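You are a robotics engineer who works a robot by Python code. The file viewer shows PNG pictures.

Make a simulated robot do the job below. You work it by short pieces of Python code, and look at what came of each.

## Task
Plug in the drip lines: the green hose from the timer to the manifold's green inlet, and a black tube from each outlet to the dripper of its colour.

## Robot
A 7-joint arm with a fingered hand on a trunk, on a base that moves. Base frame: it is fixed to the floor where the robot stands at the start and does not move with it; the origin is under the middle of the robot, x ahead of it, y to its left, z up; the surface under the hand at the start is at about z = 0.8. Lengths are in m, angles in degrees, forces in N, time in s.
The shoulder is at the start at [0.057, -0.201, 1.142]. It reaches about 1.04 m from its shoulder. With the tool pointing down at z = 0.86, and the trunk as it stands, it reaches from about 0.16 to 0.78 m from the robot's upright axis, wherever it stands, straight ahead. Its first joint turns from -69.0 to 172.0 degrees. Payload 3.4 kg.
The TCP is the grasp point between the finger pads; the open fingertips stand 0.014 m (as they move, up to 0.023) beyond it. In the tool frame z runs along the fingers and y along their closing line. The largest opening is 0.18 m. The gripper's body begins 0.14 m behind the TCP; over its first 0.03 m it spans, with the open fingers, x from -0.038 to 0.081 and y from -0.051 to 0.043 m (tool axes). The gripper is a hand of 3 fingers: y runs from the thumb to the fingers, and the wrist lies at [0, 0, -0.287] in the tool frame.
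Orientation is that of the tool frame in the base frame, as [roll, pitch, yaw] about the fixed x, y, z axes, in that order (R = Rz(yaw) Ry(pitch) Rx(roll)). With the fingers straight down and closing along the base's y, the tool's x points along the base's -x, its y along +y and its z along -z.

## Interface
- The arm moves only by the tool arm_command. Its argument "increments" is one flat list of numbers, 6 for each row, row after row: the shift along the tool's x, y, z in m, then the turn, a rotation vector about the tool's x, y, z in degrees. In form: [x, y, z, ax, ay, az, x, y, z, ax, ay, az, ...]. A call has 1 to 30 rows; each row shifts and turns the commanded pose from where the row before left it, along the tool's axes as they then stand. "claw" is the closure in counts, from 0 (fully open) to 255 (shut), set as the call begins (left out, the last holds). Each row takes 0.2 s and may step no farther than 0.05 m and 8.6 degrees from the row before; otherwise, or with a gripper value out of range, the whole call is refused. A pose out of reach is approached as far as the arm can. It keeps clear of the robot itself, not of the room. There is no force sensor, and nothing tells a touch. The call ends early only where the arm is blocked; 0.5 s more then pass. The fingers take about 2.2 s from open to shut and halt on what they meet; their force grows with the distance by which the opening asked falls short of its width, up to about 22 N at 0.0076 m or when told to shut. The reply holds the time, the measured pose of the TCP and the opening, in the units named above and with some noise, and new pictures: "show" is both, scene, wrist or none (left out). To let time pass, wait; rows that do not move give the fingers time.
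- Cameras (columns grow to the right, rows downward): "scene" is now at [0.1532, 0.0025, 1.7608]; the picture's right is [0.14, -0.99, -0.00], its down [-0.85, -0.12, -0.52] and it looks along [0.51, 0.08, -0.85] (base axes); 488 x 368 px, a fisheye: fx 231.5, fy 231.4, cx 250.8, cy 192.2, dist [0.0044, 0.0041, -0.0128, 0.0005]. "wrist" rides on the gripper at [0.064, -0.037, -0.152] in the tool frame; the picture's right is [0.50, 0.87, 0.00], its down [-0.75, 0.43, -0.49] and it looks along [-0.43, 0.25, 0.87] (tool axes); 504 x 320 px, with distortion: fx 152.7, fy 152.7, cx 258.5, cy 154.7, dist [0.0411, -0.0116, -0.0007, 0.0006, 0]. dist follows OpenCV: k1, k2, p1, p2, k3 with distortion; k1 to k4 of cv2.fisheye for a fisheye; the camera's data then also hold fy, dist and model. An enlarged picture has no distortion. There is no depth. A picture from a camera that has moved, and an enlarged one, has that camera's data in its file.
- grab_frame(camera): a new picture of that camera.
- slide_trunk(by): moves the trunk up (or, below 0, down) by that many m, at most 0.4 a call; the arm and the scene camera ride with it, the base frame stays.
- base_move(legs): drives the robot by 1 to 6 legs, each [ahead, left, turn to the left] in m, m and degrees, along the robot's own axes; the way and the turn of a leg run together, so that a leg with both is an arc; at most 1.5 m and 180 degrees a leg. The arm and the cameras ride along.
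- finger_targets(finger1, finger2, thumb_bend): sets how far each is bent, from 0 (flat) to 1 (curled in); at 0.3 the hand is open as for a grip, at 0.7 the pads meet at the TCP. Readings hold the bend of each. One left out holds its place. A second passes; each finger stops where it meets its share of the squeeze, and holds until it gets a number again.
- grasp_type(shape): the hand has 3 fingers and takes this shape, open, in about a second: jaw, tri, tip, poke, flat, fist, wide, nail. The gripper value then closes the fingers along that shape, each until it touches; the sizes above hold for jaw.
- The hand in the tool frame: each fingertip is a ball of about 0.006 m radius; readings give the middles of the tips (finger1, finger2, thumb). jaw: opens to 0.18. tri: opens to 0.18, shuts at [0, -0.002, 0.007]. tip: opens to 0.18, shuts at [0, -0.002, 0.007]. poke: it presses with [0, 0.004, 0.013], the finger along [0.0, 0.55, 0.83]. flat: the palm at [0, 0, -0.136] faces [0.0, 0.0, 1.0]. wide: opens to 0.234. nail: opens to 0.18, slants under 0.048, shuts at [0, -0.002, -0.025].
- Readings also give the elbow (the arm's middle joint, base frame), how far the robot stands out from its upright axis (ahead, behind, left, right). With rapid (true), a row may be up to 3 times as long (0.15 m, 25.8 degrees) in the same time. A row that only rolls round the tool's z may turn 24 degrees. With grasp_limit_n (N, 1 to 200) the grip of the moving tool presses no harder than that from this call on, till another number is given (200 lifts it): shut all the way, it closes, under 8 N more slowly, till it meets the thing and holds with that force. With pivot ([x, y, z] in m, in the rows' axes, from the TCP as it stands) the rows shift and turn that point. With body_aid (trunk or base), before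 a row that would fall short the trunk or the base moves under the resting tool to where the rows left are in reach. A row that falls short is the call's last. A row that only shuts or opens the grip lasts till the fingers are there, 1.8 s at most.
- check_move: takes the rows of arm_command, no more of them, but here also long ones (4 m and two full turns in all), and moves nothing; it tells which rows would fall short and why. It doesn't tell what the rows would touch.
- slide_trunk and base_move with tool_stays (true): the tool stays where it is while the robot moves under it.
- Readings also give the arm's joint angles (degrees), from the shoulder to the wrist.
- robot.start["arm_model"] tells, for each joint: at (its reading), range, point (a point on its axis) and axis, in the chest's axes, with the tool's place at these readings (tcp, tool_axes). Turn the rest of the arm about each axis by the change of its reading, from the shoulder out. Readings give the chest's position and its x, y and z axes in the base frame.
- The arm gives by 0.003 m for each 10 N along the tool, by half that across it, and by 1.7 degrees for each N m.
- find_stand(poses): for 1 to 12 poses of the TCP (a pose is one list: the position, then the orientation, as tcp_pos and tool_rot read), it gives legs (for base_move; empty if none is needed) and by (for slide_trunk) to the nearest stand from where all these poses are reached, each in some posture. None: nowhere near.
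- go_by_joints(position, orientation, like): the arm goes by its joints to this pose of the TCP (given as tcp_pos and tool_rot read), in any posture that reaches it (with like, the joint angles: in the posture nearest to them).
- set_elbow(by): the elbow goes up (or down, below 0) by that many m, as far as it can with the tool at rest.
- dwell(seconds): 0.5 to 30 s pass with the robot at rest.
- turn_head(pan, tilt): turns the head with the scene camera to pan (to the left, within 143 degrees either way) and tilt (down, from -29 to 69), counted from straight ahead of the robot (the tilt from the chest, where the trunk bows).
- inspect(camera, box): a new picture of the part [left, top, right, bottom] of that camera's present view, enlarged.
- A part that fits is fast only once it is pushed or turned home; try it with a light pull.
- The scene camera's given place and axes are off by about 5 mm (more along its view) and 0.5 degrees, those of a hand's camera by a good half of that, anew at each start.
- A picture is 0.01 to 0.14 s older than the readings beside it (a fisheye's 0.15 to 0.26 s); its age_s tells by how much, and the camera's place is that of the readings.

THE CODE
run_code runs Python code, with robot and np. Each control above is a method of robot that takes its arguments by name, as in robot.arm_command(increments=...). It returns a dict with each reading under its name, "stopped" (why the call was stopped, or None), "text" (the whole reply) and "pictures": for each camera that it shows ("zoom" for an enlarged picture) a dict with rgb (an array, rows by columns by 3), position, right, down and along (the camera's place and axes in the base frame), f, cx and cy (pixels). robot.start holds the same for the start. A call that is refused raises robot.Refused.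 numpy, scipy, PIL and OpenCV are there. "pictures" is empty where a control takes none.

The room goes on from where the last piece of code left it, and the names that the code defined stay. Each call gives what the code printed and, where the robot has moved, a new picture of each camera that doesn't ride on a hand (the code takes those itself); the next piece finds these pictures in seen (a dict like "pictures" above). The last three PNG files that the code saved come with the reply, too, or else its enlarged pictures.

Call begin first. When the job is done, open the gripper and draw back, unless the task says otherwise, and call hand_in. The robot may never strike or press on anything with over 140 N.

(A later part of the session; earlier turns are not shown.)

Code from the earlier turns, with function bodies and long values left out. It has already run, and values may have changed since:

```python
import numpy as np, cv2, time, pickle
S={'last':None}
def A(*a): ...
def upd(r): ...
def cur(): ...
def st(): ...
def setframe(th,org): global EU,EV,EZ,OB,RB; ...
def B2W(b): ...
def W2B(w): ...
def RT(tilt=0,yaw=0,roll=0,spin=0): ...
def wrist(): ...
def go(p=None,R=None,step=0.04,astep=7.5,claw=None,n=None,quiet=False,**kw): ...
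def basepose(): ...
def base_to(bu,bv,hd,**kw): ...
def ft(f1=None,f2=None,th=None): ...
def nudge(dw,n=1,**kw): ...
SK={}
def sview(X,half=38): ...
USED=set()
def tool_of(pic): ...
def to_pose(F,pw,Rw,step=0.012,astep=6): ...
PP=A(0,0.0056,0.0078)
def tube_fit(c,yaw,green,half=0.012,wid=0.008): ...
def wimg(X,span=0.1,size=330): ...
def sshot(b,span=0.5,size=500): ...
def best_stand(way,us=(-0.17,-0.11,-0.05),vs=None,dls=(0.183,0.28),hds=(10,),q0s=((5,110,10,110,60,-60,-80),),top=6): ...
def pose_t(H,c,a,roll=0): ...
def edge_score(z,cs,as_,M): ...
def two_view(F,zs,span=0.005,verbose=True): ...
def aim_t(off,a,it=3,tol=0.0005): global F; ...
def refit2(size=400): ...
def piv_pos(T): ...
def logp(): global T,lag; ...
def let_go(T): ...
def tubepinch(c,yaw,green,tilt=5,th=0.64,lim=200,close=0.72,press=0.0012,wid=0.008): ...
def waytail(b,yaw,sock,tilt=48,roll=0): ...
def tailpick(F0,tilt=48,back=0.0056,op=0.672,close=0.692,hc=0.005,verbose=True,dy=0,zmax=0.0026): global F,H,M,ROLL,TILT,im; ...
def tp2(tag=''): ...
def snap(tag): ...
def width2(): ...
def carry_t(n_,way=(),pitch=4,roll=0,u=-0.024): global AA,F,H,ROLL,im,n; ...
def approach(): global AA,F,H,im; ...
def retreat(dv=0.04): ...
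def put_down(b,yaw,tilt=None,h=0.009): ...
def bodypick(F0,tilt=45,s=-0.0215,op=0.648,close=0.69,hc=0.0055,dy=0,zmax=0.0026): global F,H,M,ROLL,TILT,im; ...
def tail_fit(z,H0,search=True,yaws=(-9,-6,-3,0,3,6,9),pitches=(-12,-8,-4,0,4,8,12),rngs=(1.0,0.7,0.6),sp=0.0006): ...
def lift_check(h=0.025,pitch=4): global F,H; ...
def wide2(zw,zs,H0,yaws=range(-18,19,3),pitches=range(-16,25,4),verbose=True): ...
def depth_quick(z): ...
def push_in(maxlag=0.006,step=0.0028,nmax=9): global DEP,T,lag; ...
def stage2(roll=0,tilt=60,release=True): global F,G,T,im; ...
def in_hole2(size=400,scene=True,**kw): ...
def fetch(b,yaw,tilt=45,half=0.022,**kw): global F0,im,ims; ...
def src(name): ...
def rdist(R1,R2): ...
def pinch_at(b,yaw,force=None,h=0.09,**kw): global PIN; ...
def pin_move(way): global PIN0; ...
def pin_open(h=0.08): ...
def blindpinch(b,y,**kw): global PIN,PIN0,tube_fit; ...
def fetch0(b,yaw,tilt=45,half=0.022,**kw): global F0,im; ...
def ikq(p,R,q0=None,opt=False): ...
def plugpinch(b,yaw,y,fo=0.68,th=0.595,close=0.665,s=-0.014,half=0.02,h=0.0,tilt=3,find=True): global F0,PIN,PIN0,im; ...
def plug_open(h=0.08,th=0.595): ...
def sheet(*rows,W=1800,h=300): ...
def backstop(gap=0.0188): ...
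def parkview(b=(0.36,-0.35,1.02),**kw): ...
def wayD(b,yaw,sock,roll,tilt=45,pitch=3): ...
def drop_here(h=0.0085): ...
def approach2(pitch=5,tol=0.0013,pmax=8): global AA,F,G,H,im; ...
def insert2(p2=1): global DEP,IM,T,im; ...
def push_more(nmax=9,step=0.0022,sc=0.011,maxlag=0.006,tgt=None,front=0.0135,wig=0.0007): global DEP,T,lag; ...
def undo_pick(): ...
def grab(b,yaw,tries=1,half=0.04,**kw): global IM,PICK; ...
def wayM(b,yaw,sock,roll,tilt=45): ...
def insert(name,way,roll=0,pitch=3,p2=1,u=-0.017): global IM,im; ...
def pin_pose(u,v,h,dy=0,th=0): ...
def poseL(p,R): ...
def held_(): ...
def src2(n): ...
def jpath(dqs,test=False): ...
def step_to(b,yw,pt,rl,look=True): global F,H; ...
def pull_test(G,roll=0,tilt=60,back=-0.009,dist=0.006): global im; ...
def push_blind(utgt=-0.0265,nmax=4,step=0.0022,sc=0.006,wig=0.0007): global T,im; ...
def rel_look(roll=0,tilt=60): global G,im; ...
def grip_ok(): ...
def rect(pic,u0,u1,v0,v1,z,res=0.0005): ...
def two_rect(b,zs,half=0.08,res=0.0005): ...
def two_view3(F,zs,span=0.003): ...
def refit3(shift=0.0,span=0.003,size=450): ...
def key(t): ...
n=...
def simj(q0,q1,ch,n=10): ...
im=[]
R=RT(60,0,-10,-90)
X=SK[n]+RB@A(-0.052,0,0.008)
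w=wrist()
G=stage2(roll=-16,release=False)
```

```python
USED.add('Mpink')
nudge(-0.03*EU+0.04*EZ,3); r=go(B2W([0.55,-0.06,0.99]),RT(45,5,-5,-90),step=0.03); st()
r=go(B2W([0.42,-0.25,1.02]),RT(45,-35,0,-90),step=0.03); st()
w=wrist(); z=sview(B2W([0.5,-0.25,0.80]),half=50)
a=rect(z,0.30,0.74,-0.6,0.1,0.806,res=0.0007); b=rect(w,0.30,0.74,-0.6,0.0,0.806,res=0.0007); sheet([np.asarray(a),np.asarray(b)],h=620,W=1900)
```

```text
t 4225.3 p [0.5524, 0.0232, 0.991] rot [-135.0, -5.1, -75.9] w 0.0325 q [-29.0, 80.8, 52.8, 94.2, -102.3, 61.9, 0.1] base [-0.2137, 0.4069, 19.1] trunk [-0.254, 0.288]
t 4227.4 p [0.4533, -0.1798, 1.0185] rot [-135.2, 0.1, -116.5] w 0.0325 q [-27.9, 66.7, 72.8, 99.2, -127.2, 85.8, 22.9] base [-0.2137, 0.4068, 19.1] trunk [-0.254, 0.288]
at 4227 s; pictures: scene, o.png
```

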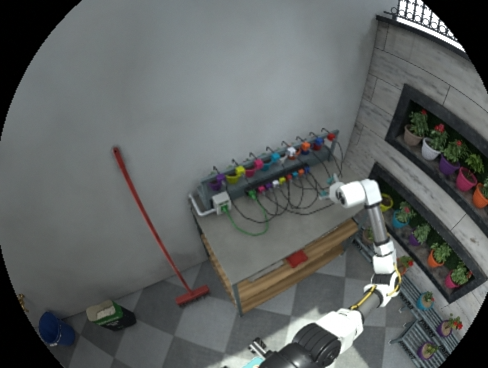

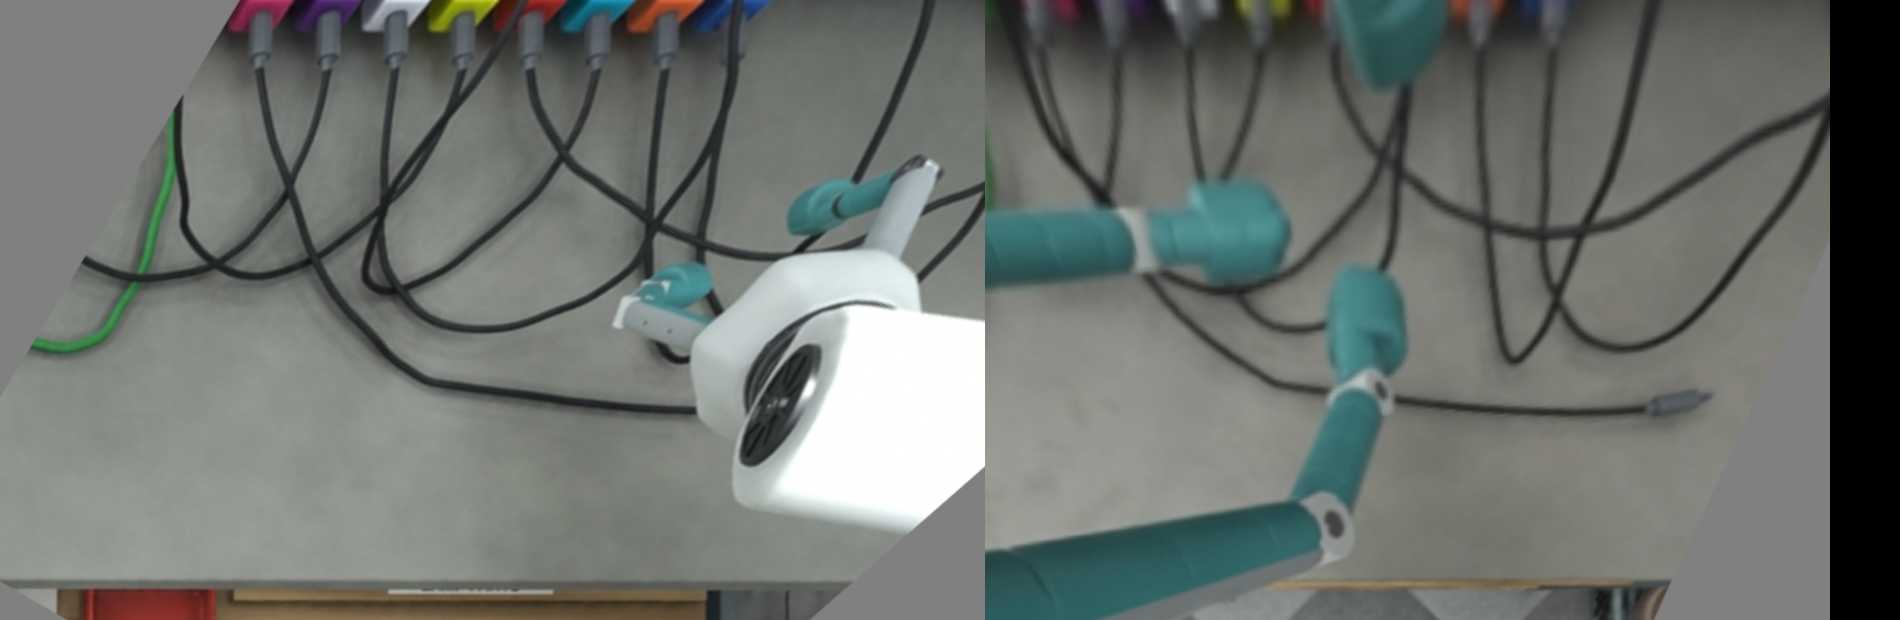

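```python
r=go(B2W([0.40,-0.2,1.0]),RT(5,90,0,0),step=0.035); st()
base_to(-0.13,0.31,10); upd(robot.dwell(seconds=3)); st(); print(W2B(cur()[0]))
r=go(B2W([0.44,-0.30,0.92]),RT(5,88,0,0),step=0.035); st()
w=wrist(); z=sview(B2W([0.5,-0.3,0.80]),half=40)
a=rect(z,0.33,0.65,-0.56,-0.1,0.806,res=0.0005); b=rect(w,0.33,0.65,-0.56,-0.1,0.806,res=0.0005); sheet([np.asarray(a),np.asarray(b)],h=640,W=1900)
```

```text
t 4230.3 p [0.4252, -0.1366, 0.9989] rot [-179.6, 4.8, -81.3] w 0.0325 q [-35.2, 96.3, 59.5, 52.8, -92.4, 107.9, -21.7] base [-0.2136, 0.4069, 19.1] trunk [-0.254, 0.288]
base [-0.133   0.3151 10.33  ]
t 4237.0 p [0.4609, -0.2528, 1.0015] rot [-179.5, 4.8, -80.8] w 0.0325 q [-34.5, 96.1, 59.5, 53.5, -92.8, 108.2, -21.6] base [-0.1801, 0.2911, 19.2] trunk [-0.256, 0.287]
[ 0.4164 -0.3208  1.0015]
t 4238.6 p [0.4814, -0.2284, 0.9194] rot [-179.9, 4.7, -83.0] w 0.0325 q [-42.6, 96.1, 52.8, 56.2, -84.3, 95.9, -16.5] base [-0.1801, 0.2911, 19.2] trunk [-0.256, 0.287]
at 4239 s; pictures: scene, o.png
```

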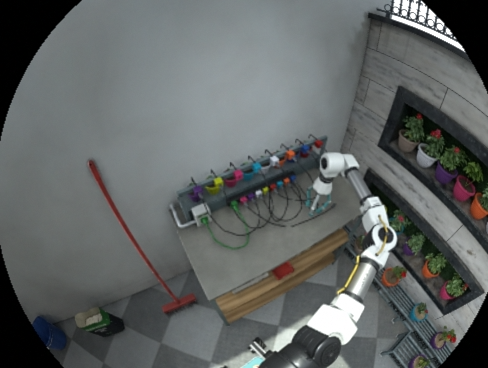

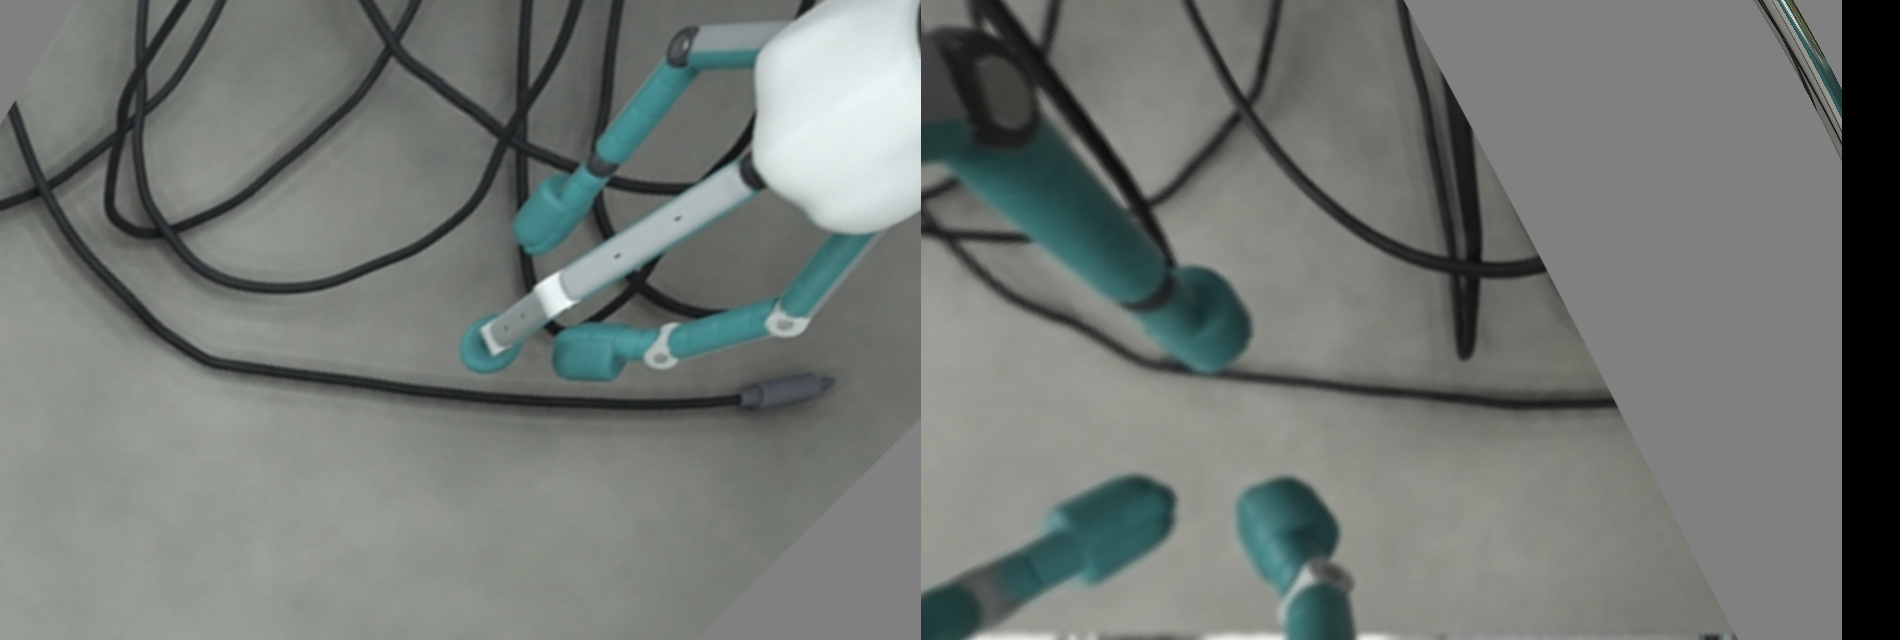

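```python
ft(0.70,0.70,0.63)
PIN=tubepinch(B2W([0.456,-0.30,0.804]),85,False); print(PIN); ims=[]
if PIN is not None:
    for u,v,z,y in ((0.42,-0.275,0.822,85),(0.39,-0.25,0.82,88)):
        r=go(B2W([u,v,z]),RT(5,y,0,0),step=0.005,astep=2); upd(robot.dwell(seconds=0.5)); ims.append(sshot([0.45,-0.3,0.84],0.5,600))
    tp2(); sheet(ims,h=600,W=1900)
```

```text
tube [ 0.46   -0.3003  0.8043] 85 sc 0.47
z 0.7 0.7 [[0.0061, 0.003, 0.007], [-0.0065, 0.0035, 0.0082], [-0.0003, -0.0199, 0.0064]]
[[0.0057, 0.0044, 0.0073], [-0.0062, 0.0049, 0.0078], [-0.0002, -0.0076, 0.0069]] width 12.2
(array([ 0.5008, -0.2258,  0.8043]), np.int64(85))
 [ 6.1  4.2  7.7 -6.3  3.6  7.7  0.5 -5.1  6. ] [0.69, 0.69, 0.71]
at 4251 s; pictures: scene, o.png
```

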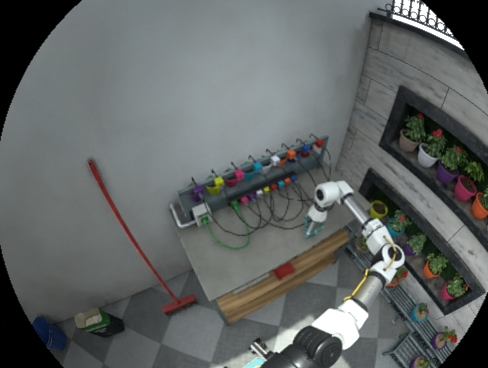

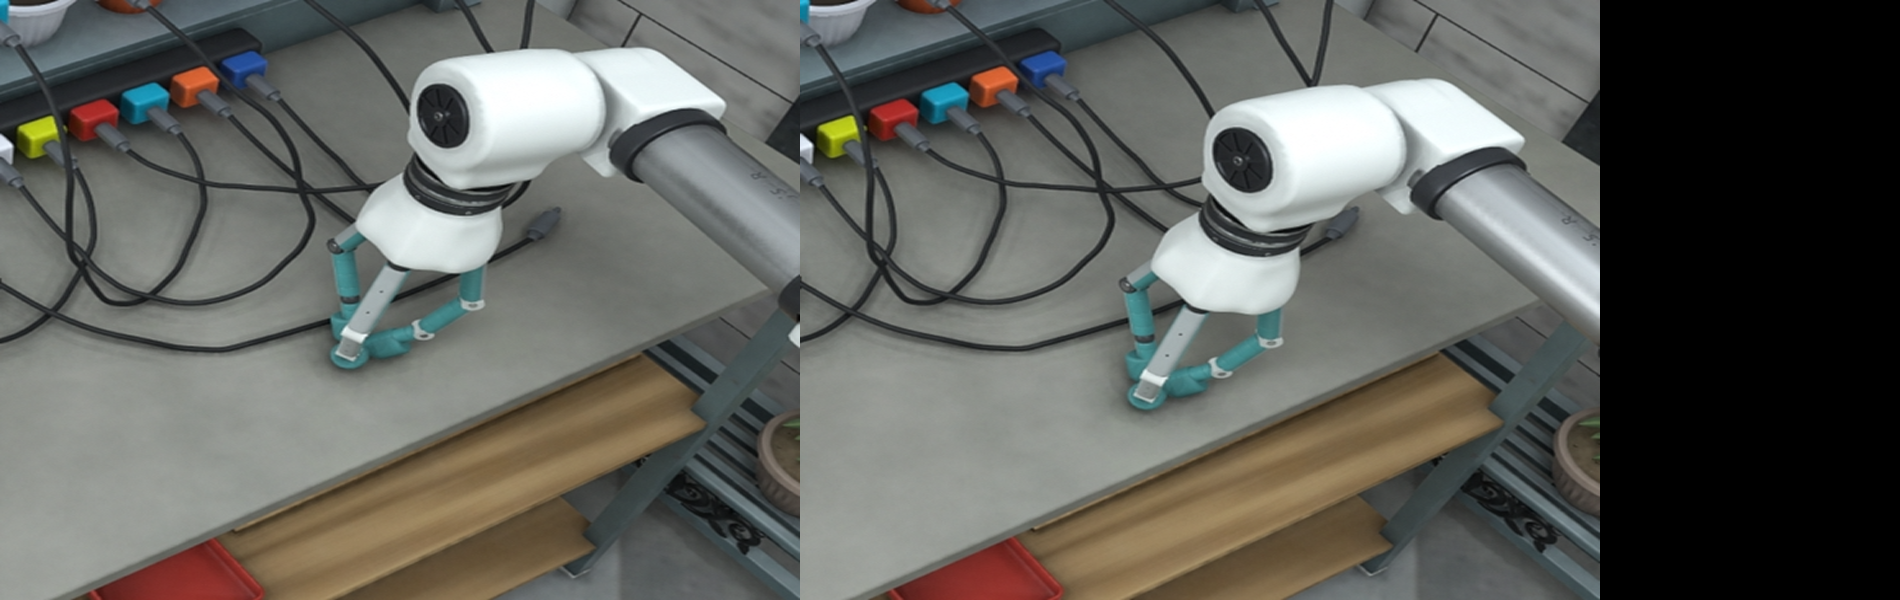

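```python
nudge(0.03*EZ,2); ft(0.70,0.70,0.63)
PIN=tubepinch(B2W([0.457,-0.30,0.804]),85,False,press=0.0018); print(PIN); a=wimg(cur()[0],0.07,400)
nudge(0.012*EZ,2); tp2(); b=wimg(cur()[0],0.07,400); sheet([a,b],h=400,W=1200)
```

```text
tube [ 0.4548 -0.3001  0.8043] 93 sc 0.62
z 1.3 1.1 [[0.0051, 0.0029, 0.0068], [-0.0058, 0.0021, 0.0063], [-0.0002, -0.0205, 0.0069]]
[[0.0054, 0.0041, 0.0075], [-0.0062, 0.005, 0.0083], [-0.0004, -0.0075, 0.007]] width 12.1
(array([ 0.4956, -0.2264,  0.8043]), np.int64(93))
 [ 5.9  5.2  6.8 -6.2  5.   8.3  0.  -5.7  7.2] [0.69, 0.69, 0.71]
at 4260 s; pictures: scene, o.png
```

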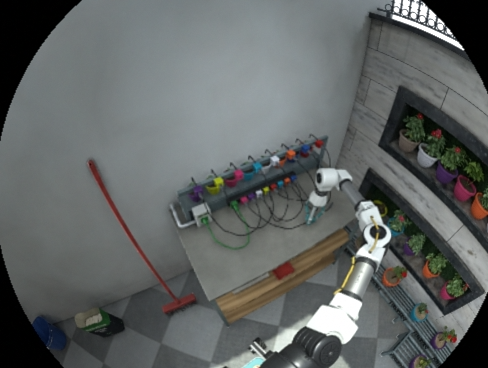

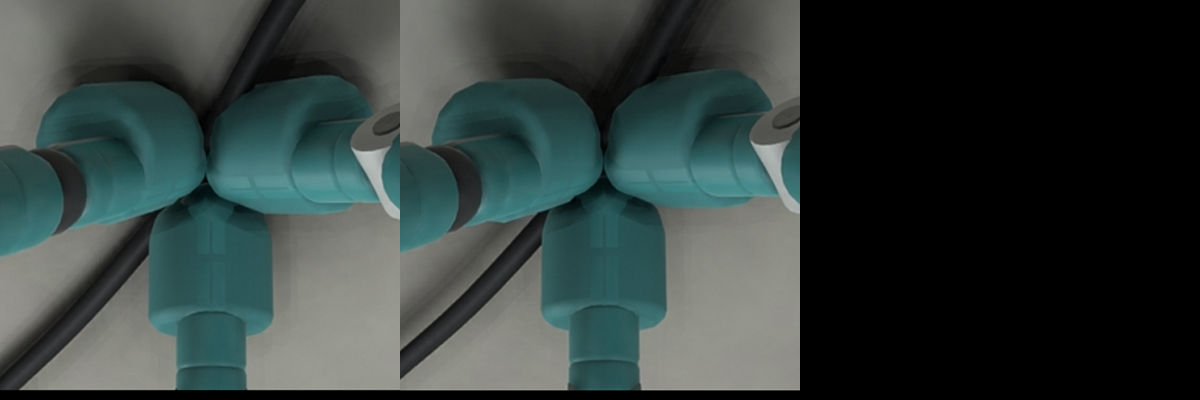

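```python
ft(0.67,0.67,0.61); ft(0.70,0.70,0.635)
c,yaw,sc,z=tube_fit(B2W([0.456,-0.30,0.804]),88,False); print(W2B(c),yaw,sc)
R=RT(5,yaw,0,0); p=c-R@A(0,0.0035-0.006-0.0025-0.003,0.0072); p[2]=0.821
to_pose(dict(tcp=tool_of(z)),p,R); nudge((0.8165-cur()[0][2])*EZ,2)
for i in range(4):
    print('%.1f'%(cur()[0][2]*1000),np.round(np.array(S['last']['fingertips']).ravel()*1000,1)); nudge(-0.001*EZ)
print('%.1f'%(cur()[0][2]*1000),np.round(np.array(S['last']['fingertips']).ravel()*1000,1))
a=wimg(cur()[0],0.07,400); b=sshot(W2B(cur()[0]),0.1,400); sheet([a,b],h=400,W=1200)
```

```text
[ 0.4543 -0.2999  0.8043] 88 0.5738375076270176
817.1 [  6.1   4.    7.3  -6.3   2.9   7.4   0.2 -22.2   7.7]
816.7 [  6.1   4.    7.3  -6.3   2.9   7.4   0.2 -22.2   7.7]
814.8 [  6.1   4.    7.3  -6.3   2.9   7.4   0.2 -22.2   7.7]
814.6 [  6.4   2.1   7.2  -6.3   2.9   7.4   0.2 -22.2   7.7]
814.9 [  5.3   4.    8.9  -6.9   3.    6.9   0.2 -22.2   7.7]
at 4266 s; pictures: scene, o.png
```

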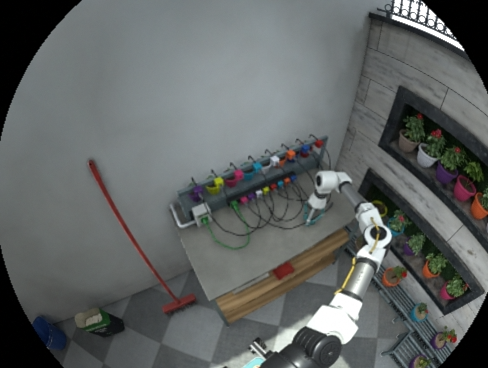

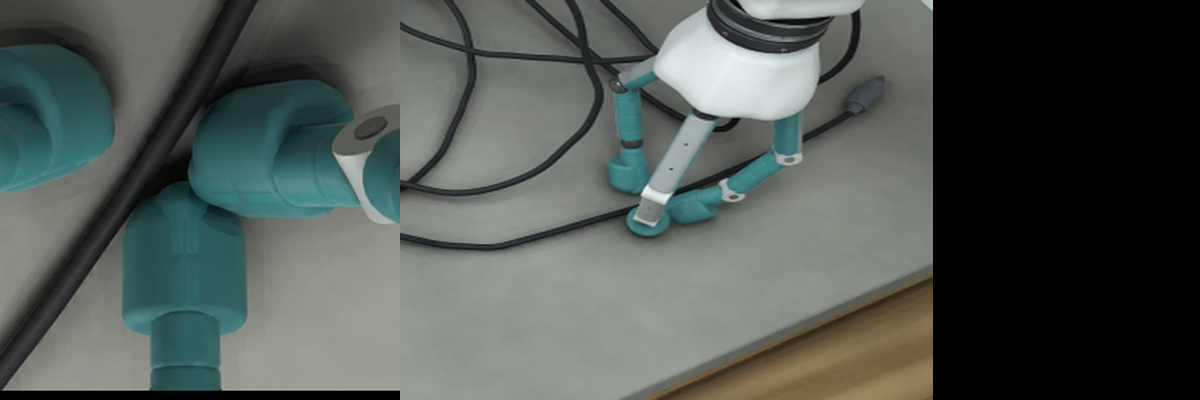

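```python
nudge(0.0018*EZ); ft(None,None,0.685); tp2(); print(cur()[0][2]); ims=[wimg(cur()[0],0.07,450)]
for d in ((-0.03,0.005),(-0.03,0.012)):
    nudge(d[0]*EU+d[1]*EV,6); print(W2B(cur()[0])); tp2(); ims.append(sshot([0.43,-0.36,0.82],0.3,450))
sheet(ims,h=450,W=1900)
```

```text
[  6.2   3.3   6.8  -6.2   4.2   6.5   0.3 -11.1   7.5] [0.7, 0.7, 0.68]
0.8153
[ 0.4153 -0.2956  0.8143]
 [  6.6   5.8   7.3  -6.2   4.2   6.5   0.3 -11.1   7.5] [0.69, 0.7, 0.68]
[ 0.3837 -0.2831  0.8148]
 [  6.2   3.6   7.1  -6.2   4.2   6.5  -0.6 -12.5   6.2] [0.7, 0.7, 0.68]
at 4272 s; pictures: scene, o.png
```

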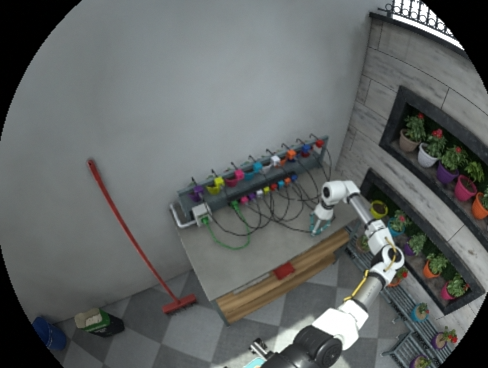

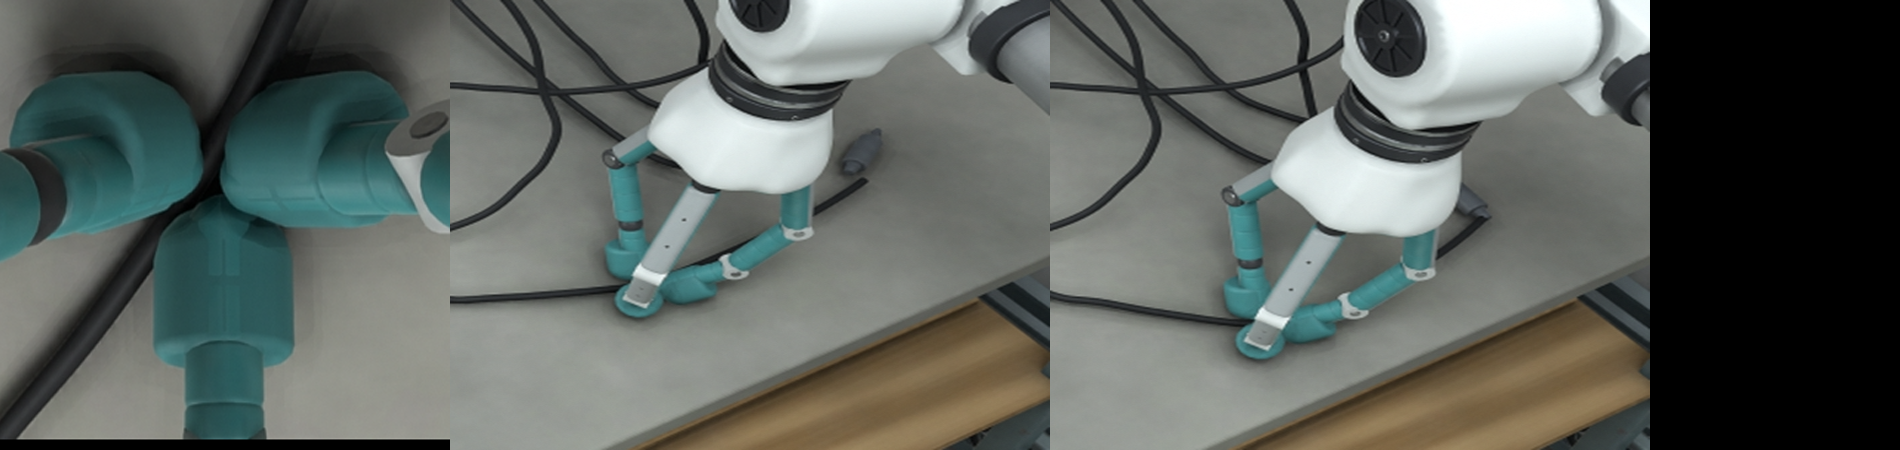

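```python
ft(None,None,0.62); nudge(0.02*EZ,2); nudge(0.08*EZ,2)
base_to(-0.13,0.20,10,tool_stays=True); upd(robot.dwell(seconds=2))
r=go(B2W([0.37,-0.42,0.93]),RT(5,30,0,0),step=0.035); st()
w=wrist(); z=sview(B2W([0.45,-0.4,0.80]),half=36)
a=rect(z,0.31,0.60,-0.6,-0.15,0.806,res=0.0005); b=rect(w,0.31,0.60,-0.6,-0.15,0.806,res=0.0005); sheet([np.asarray(a),np.asarray(b)],h=580,W=1900)
```

```text
base [-0.1241  0.2001 10.33  ]
t 4284.2 p [0.4292, -0.3595, 0.9312] rot [179.7, 4.9, -141.4] w 0.0134 q [-27.2, 78.7, 60.9, 75.0, -103.1, 108.8, 44.9] base [-0.1537, 0.1789, 19.2] trunk [-0.249, 0.293]
at 4284 s; pictures: scene, o.png
```

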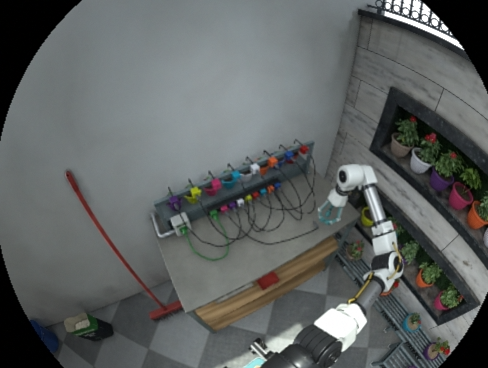

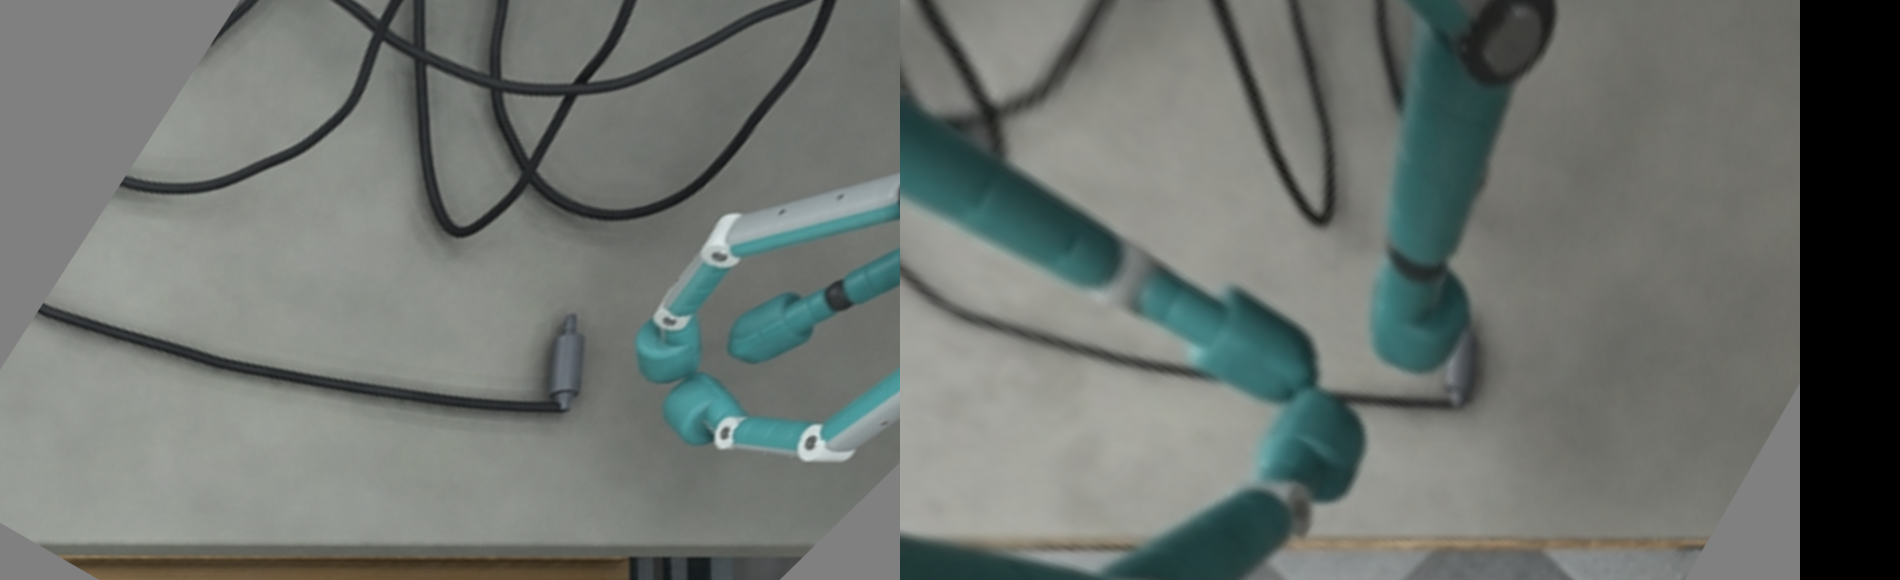

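```python
r=go(B2W([0.39,-0.43,0.93]),RT(5,100,0,0),step=0.035,astep=8); r=go(B2W([0.40,-0.435,0.91]),RT(5,174,0,0),step=0.035,astep=8); st()
P=plugpinch((0.4175,-0.4335),-6,174,close=0.68); print(P); ims=list(im)
if P is not None:
    pin_move([(0.40,-0.44,0.008,-25),(0.388,-0.445,0.008,-60),(0.386,-0.445,0.006,-80)]); upd(robot.dwell(seconds=0.5)); ims+=[wimg(cur()[0],0.12,400),sshot([0.42,-0.36,0.84],0.3,400)]
sheet(ims,h=350,W=1900)
```

```text
t 4289.5 p [0.4624, -0.3682, 0.9096] rot [179.9, 4.4, 2.9] w 0.0134 q [-28.6, 92.2, 43.6, 61.3, -93.5, 101.8, -101.6] base [-0.1537, 0.1789, 19.2] trunk [-0.249, 0.293]
plug [ 0.4175 -0.433   0.8084] -5 sc 2.51 [71]
z 1.6 1.1
width 21.3 [  8.6   8.2   8.1  -9.6   8.    8.    0.5 -13.2   9.3] [0.67, 0.67, 0.68]
(array([ 0.4819, -0.3716,  0.8086]), np.float64(-4.98868842493821))
True width 20.4
True width 20.4
True width 20.4
at 4301 s; pictures: scene, o.png
```

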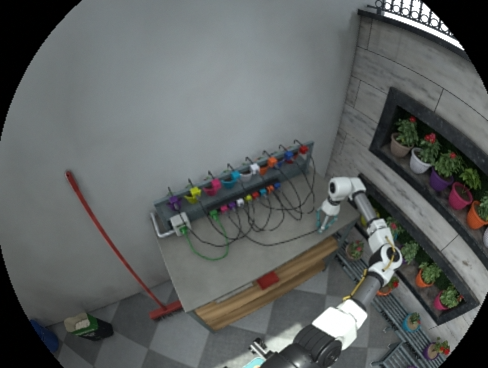

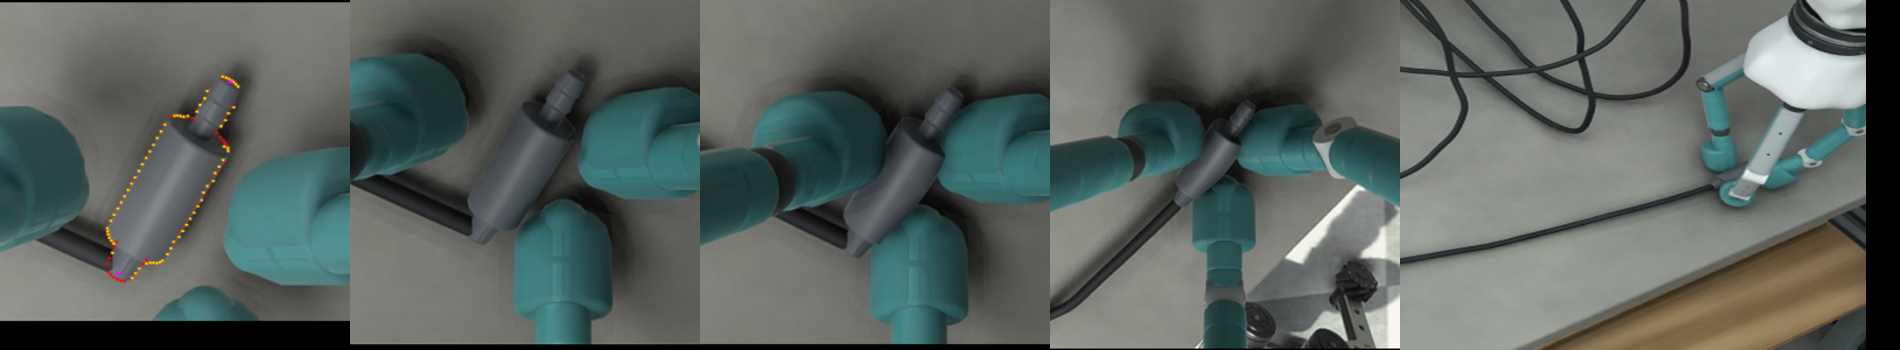

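```python
pin_move([(0.385,-0.445,0.004,-86),(0.385,-0.445,0.0005,-86)]); plug_open(0.11); upd(robot.dwell(seconds=1))
w=wrist(); z=sview(B2W([0.45,-0.35,0.80]),half=40)
a=rect(z,0.31,0.60,-0.55,-0.1,0.806,res=0.0005); b=rect(w,0.31,0.60,-0.6,-0.15,0.806,res=0.0005); sheet([np.asarray(a),np.asarray(b)],h=580,W=1900)
w_=wayD((0.385,-0.445),-91,'Dpink',5,tilt=50); st()
best_stand(w_,us=(-0.17,-0.13,-0.10),vs=(0.38,0.42,0.46),dls=(0.2,0.28,0.34),top=8,q0s=((60,90,-60,90,-130,70,100),))
```

```text
True width 20.4
True width 20.4
t 4307.2 p [0.443, -0.3829, 0.9271] rot [-180.0, 2.8, -82.7] w 0.0231 q [-24.9, 84.6, 52.8, 64.7, -100.9, 107.1, -18.5] base [-0.1537, 0.1789, 19.2] trunk [-0.249, 0.293]
30 (-0.1, 0.46, 10, 0.28) elbow v -0.11 [  47.   90.  -55.   59. -134.   67.   85.] [  44.   87.  -57.   55. -134.   63.   88.] [ 51.  82. -31.  75. -94.  53.  -0.]
28 (-0.1, 0.42, 10, 0.28) elbow v -0.15 [  39.   92.  -49.   68. -134.   71.   91.] [  37.   89.  -51.   65. -135.   68.   94.] [  43.   77.  -17.   80. -104.   59.    6.]
27 (-0.13, 0.46, 10, 0.28) elbow v -0.11 [  67.   85.  -71.   52. -136.   67.   82.] [  63.   82.  -73.   48. -135.   62.   85.] [ 76.  80. -58.  68. -91.  51.  -3.]
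27 (-0.17, 0.46, 10, 0.28) elbow v -0.11 [  84.   78.  -90.   40. -133.   64.   79.] [  78.   74.  -91.   35. -129.   59.   81.] [ 95.  74. -82.  58. -83.  47.  -7.]
27 (-0.1, 0.38, 10, 0.28) elbow v -0.19 [  34.   94.  -45.   75. -134.   76.   97.] [  33.   90.  -47.   73. -136.   73.  100.] [  43.   74.  -14.   85. -110.   63.   12.]
26 (-0.13, 0.42, 10, 0.28) elbow v -0.15 [  59.   87.  -64.   62. -138.   73.   87.] [  56.   84.  -66.   59. -137.   69.   91.] [ 69.  78. -49.  74. -98.  53.   5.]
25 (-0.17, 0.38, 10, 0.2) elbow v -0.18 [  51.   91.  -39.   72. -139.   84.   84.] [  49.   90.  -42.   70. -139.   80.   88.] [  73.   68.  -25.   75. -113.   73.    6.]
25 (-0.17, 0.42, 10, 0.28) elbow v -0.15 [  81.   81.  -85.   52. -137.   71.   85.] [  76.   78.  -87.   48. -134.   66.   89.] [ 91.  74. -76.  64. -91.  48.   1.]
at 4307 s; pictures: scene, o.png
```

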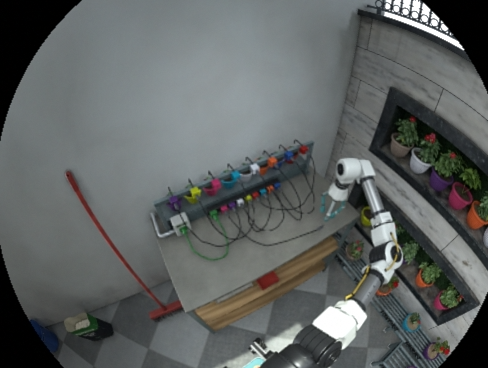

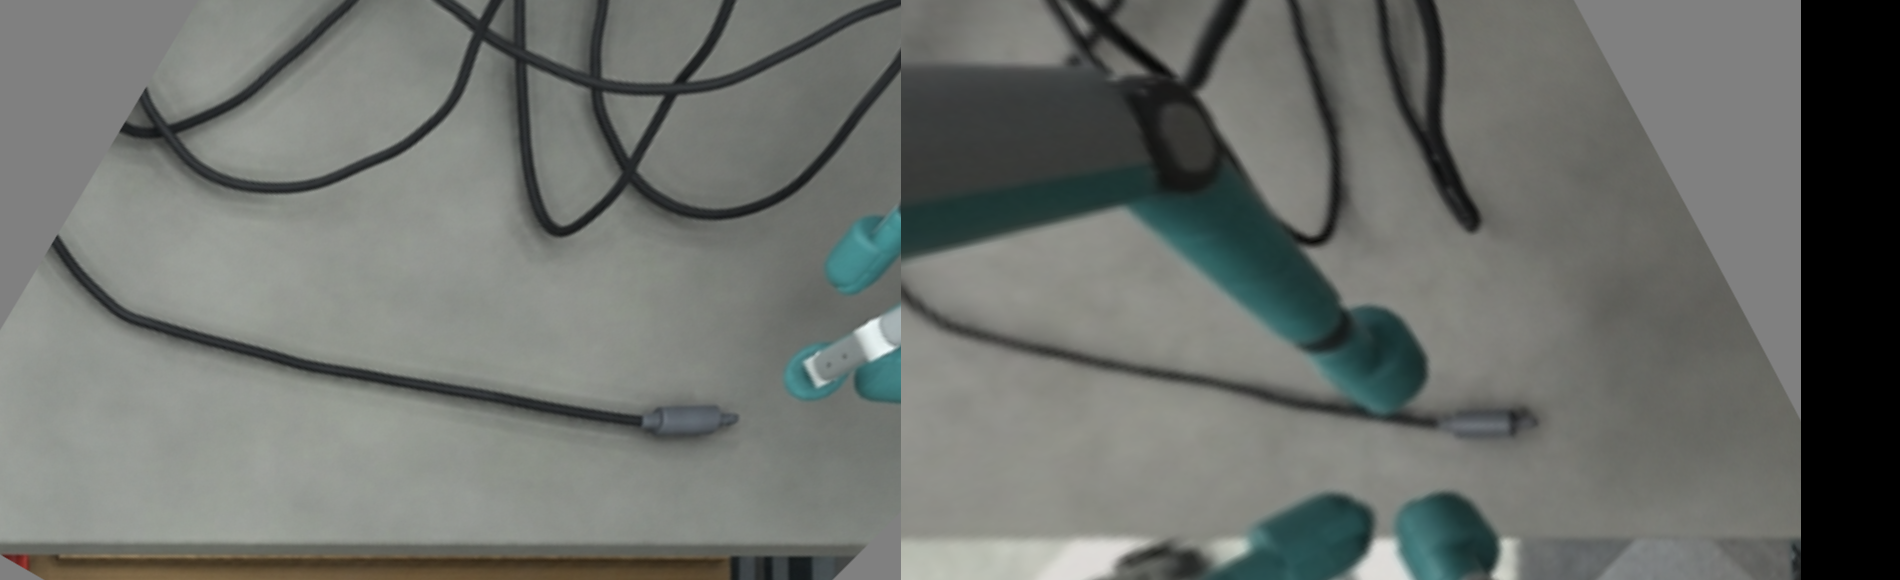

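```python
r=go(B2W([0.37,-0.40,0.97]),RT(10,-60,0,-90),step=0.035,astep=8); r=go(B2W([0.37,-0.40,0.95]),RT(50,-88,0,-90),step=0.035,astep=8); st()
base_to(-0.11,0.45,10,tool_stays=True); upd(robot.dwell(seconds=3)); st(); print(basepose(),W2B(cur()[0]),W2B(np.array(S['last']['elbow'])))
```

```text
t 4312.1 p [0.4268, -0.3384, 0.9514] rot [-130.2, -0.1, -169.0] w 0.0231 q [-35.2, 87.9, 50.3, 110.9, -137.9, 116.3, 101.8] base [-0.1537, 0.1789, 19.2] trunk [-0.249, 0.293]
base [-0.1134  0.4493 10.23  ]
t 4322.2 p [0.4291, -0.3426, 0.9516] rot [-130.1, 0.1, -169.1] w 0.0231 q [-33.7, 75.0, 62.2, 82.8, -153.0, 92.0, 67.4] base [-0.1812, 0.4261, 19.1] trunk [-0.255, 0.287]
[-0.1133  0.4489 10.23  ] [ 0.3711 -0.4047  0.9516] [ 0.01   -0.1183  1.0812]
at 4322 s; pictures: scene
```

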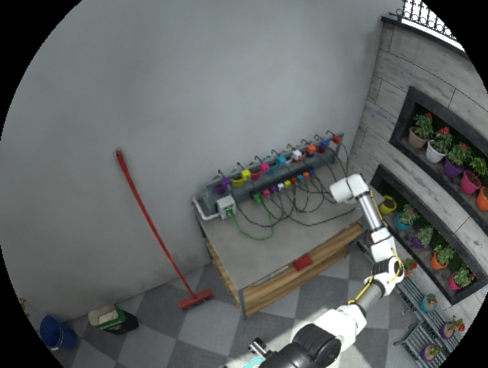

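```python
r=upd(robot.set_elbow(by=0.1)); print(S['last']['joint angles'],W2B(np.array(S['last']['elbow'])))
IM=[]
ok=grab((0.389,-0.441),-88,tries=3,tilt=50,s=-0.021,th=0.545,half=0.025); print(ok); st()
sheet(IM,h=400,W=1900)
```

```text
[-55.7, 78.4, 73.9, 81.0, -146.1, 87.4, 74.2] [ 0.0062 -0.1263  1.1305]
hunt [ 0.39  -0.457  0.809] -88 1.74
bodypick err mm: s 2.2 y 0.3 z 1.4 [77] plug z 6.1 [[0.0172, 0.0087, 0.0067], [-0.0167, 0.0081, 0.0068]]
   now s 1.7 y -0.5 z 3.4 [[0.0182, 0.0101, 0.0084], [-0.0158, 0.0097, 0.0066]]
   now s 2.0 y -1.0 z -0.7 [[0.0152, 0.0067, 0.0046], [-0.017, 0.0056, 0.0064]]
a [ 13.1   9.5   6.6 -11.    9.1   5.9   0.4 -41.7   7.5] [0.66, 0.67, 0.54]
b z 815.7 [ 11.3   9.1   4.8 -10.1   9.4   4.5   0.4 -41.7   7.5] [0.66, 0.67, 0.54]
4337.6  ang [-86.   1.] inhand [ 2.5 51.6] e [-3.9 -1.5  0.9] [55] rms 0.63 sc 2.08 piv [-1.2 18.8  8.8]
width 24.2 [ 10.9  19.3   8.8 -13.3  18.3   8.7   0.4 -41.7   7.5] [0.64, 0.63, 0.54]
bad grip
hunt [ 0.385 -0.459  0.809] -89 1.73
bodypick err mm: s 0.4 y -1.5 z 1.3 [77] plug z 5.4 [[0.0173, 0.008, 0.0066], [-0.0169, 0.0081, 0.0069]]
   now s -0.2 y -1.7 z 1.7 [[0.0173, 0.008, 0.0066], [-0.0169, 0.0081, 0.0069]]
   now s -0.0 y -1.5 z 1.6 [[0.0173, 0.008, 0.0066], [-0.0177, 0.0075, 0.0064]]
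a [ 11.6   5.8   8.1 -11.8   5.2   7.7  -0.1 -43.5   6.9] [0.67, 0.67, 0.54]
b z 815.7 [ 12.4   4.    8.3 -10.4   3.6   8.5  -0.1 -43.5   6.9] [0.67, 0.68, 0.54]
4354.5  ang [-86.7   1. ] inhand [ 1.3 51.9] e [-6.7 -1.2  1. ] [53] rms 0.56 sc 1.98 piv [1.5 9.3 8.8]
width 21.2 [ 12.1   9.4   9.6  -9.1   9.1   8.   -0.1 -43.5   6.9] [0.66, 0.67, 0.54]
True
t 4354.5 p [0.4472, -0.3714, 0.8259] rot [-127.0, -0.1, -169.2] w 0.0374 q [-43.5, 82.1, 44.9, 70.9, -146.6, 72.3, 86.1] base [-0.1812, 0.4261, 19.1] trunk [-0.251, 0.292]
at 4354 s; pictures: scene, o.png
```

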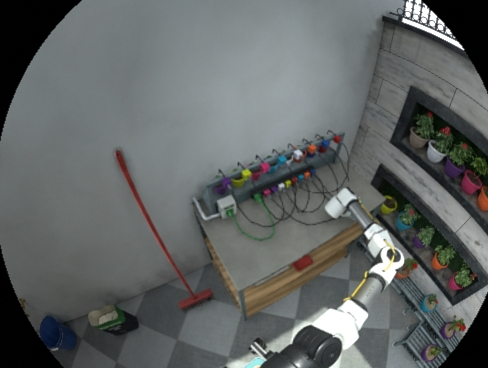

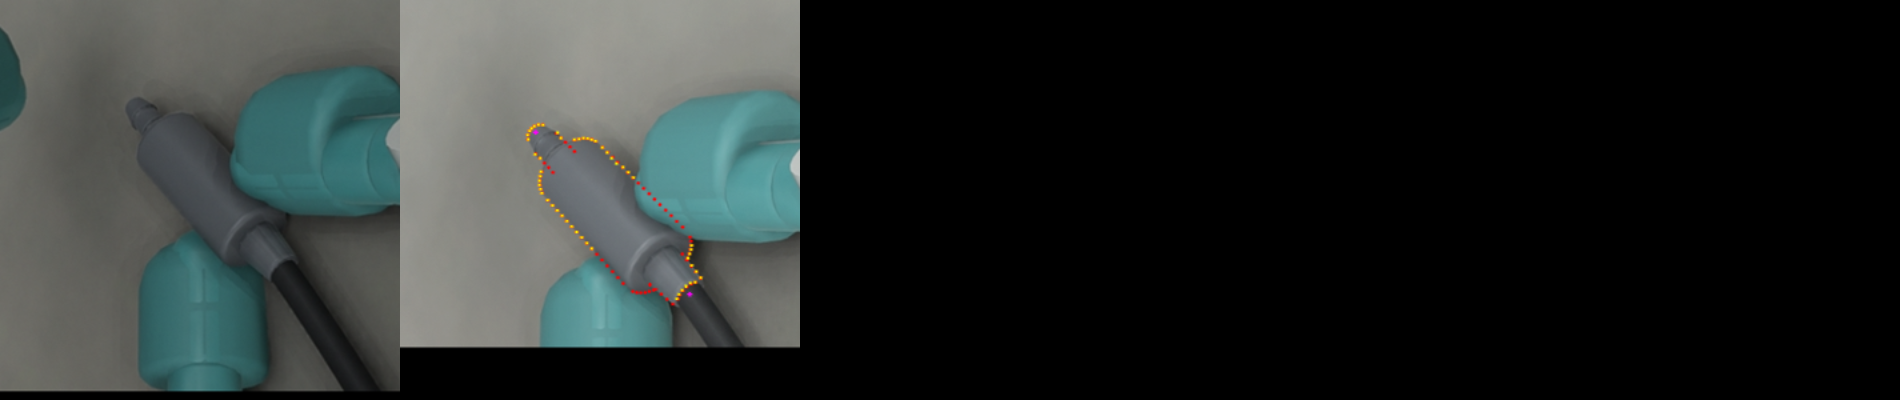

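```python
IM=[]
step_to([0.385,-0.42,0.90],-88,12,0)
step_to([0.395,-0.34,0.98],-78,18,0)
a=sshot([0.5,-0.2,0.92],0.5,450)
step_to([0.44,-0.25,1.04],-55,18,0)
b=sshot([0.5,-0.2,0.92],0.5,450)
sheet(IM,[a,b],h=400,W=1900)
```

```text
4356.0  ang [-87.6  13.5] inhand [ 1.6 50.2] e [-6.6 -1.2  0.8] [54] rms 0.46 sc 2.04 piv [1.5 9.3 8.8]
True w 21.2 [ 12.1   9.4   9.6  -9.1   9.1   8.   -0.1 -43.5   6.9] [0.66, 0.67, 0.54]
   q [-42.5, 79.3, 50.9, 87.0, -161.0, 88.4, 89.0]
4357.6  ang [-77.4  18.4] inhand [ 2.1 49.7] e [-6.5 -1.2  0.7] [53] rms 0.57 sc 1.97 piv [1.5 9.3 8.8]
True w 21.2 [ 12.1   9.4   9.6  -9.1   9.1   8.   -0.1 -43.5   6.9] [0.66, 0.67, 0.54]
   q [-50.3, 74.1, 66.5, 107.9, -165.0, 96.5, 81.5]
4359.2  ang [-54.6  19.7] inhand [ 2.2 48.1] e [-6.4 -1.3  0.7] [41] rms 0.70 sc 1.39 piv [1.5 9.3 8.8]
True w 21.2 [ 12.1   9.4   9.6  -9.1   9.1   8.   -0.1 -43.5   6.9] [0.66, 0.67, 0.54]
   q [-47.0, 66.7, 75.8, 121.9, -156.4, 87.5, 63.7]
at 4359 s; pictures: scene, o.png
```

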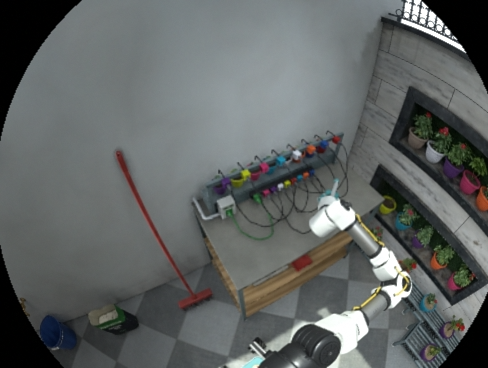

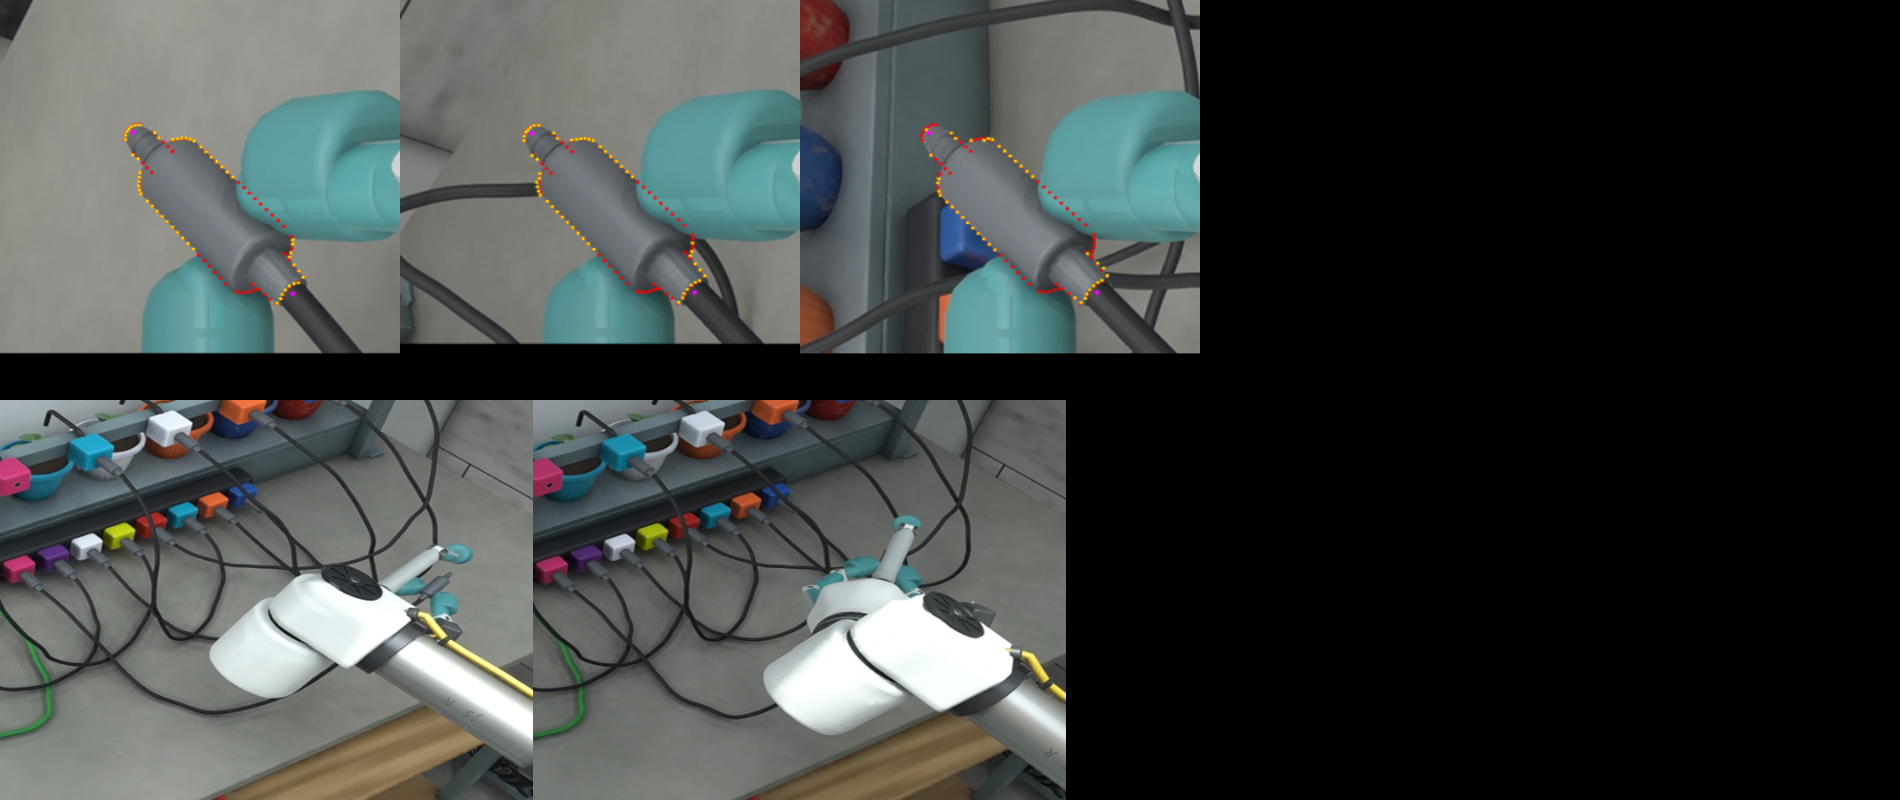

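```python
IM=[]
step_to([0.51,-0.16,1.06],-28,16,3)
step_to([0.585,-0.08,1.05],-10,12,5)
a=sshot([0.55,-0.1,0.95],0.45,450); w=wrist()
sheet(IM,[a,w['rgb']],h=400,W=1900); st()
```

```text
4360.9  ang [-27.7  16.6] inhand [ 2.6 47.5] e [-6.7 -1.5  0.9] [21] rms 0.57 sc 0.59 piv [1.5 9.3 8.8]
True w 21.2 [ 12.1   9.4   9.6  -9.1   9.1   8.   -0.1 -43.5   6.9] [0.66, 0.67, 0.54]
   q [-43.8, 65.0, 79.7, 117.4, -132.5, 68.3, 41.5]
4362.5  ang [-9.6 12.5] inhand [ 2.3 47.5] e [-6.6 -1.4  0.5] [44] rms 0.58 sc 1.45 piv [1.5 9.3 8.8]
True w 21.2 [ 12.1   9.4   9.6  -9.1   9.1   8.   -0.1 -43.5   6.9] [0.66, 0.67, 0.54]
   q [-42.7, 72.7, 72.9, 106.7, -114.1, 56.7, 25.6]
t 4362.5 p [0.5652, 0.0144, 1.057] rot [-120.1, 5.0, -92.1] w 0.0378 q [-42.7, 72.7, 72.9, 106.7, -114.1, 56.7, 25.6] base [-0.1811, 0.4262, 19.1] trunk [-0.25, 0.293]
at 4363 s; pictures: scene, o.png
```

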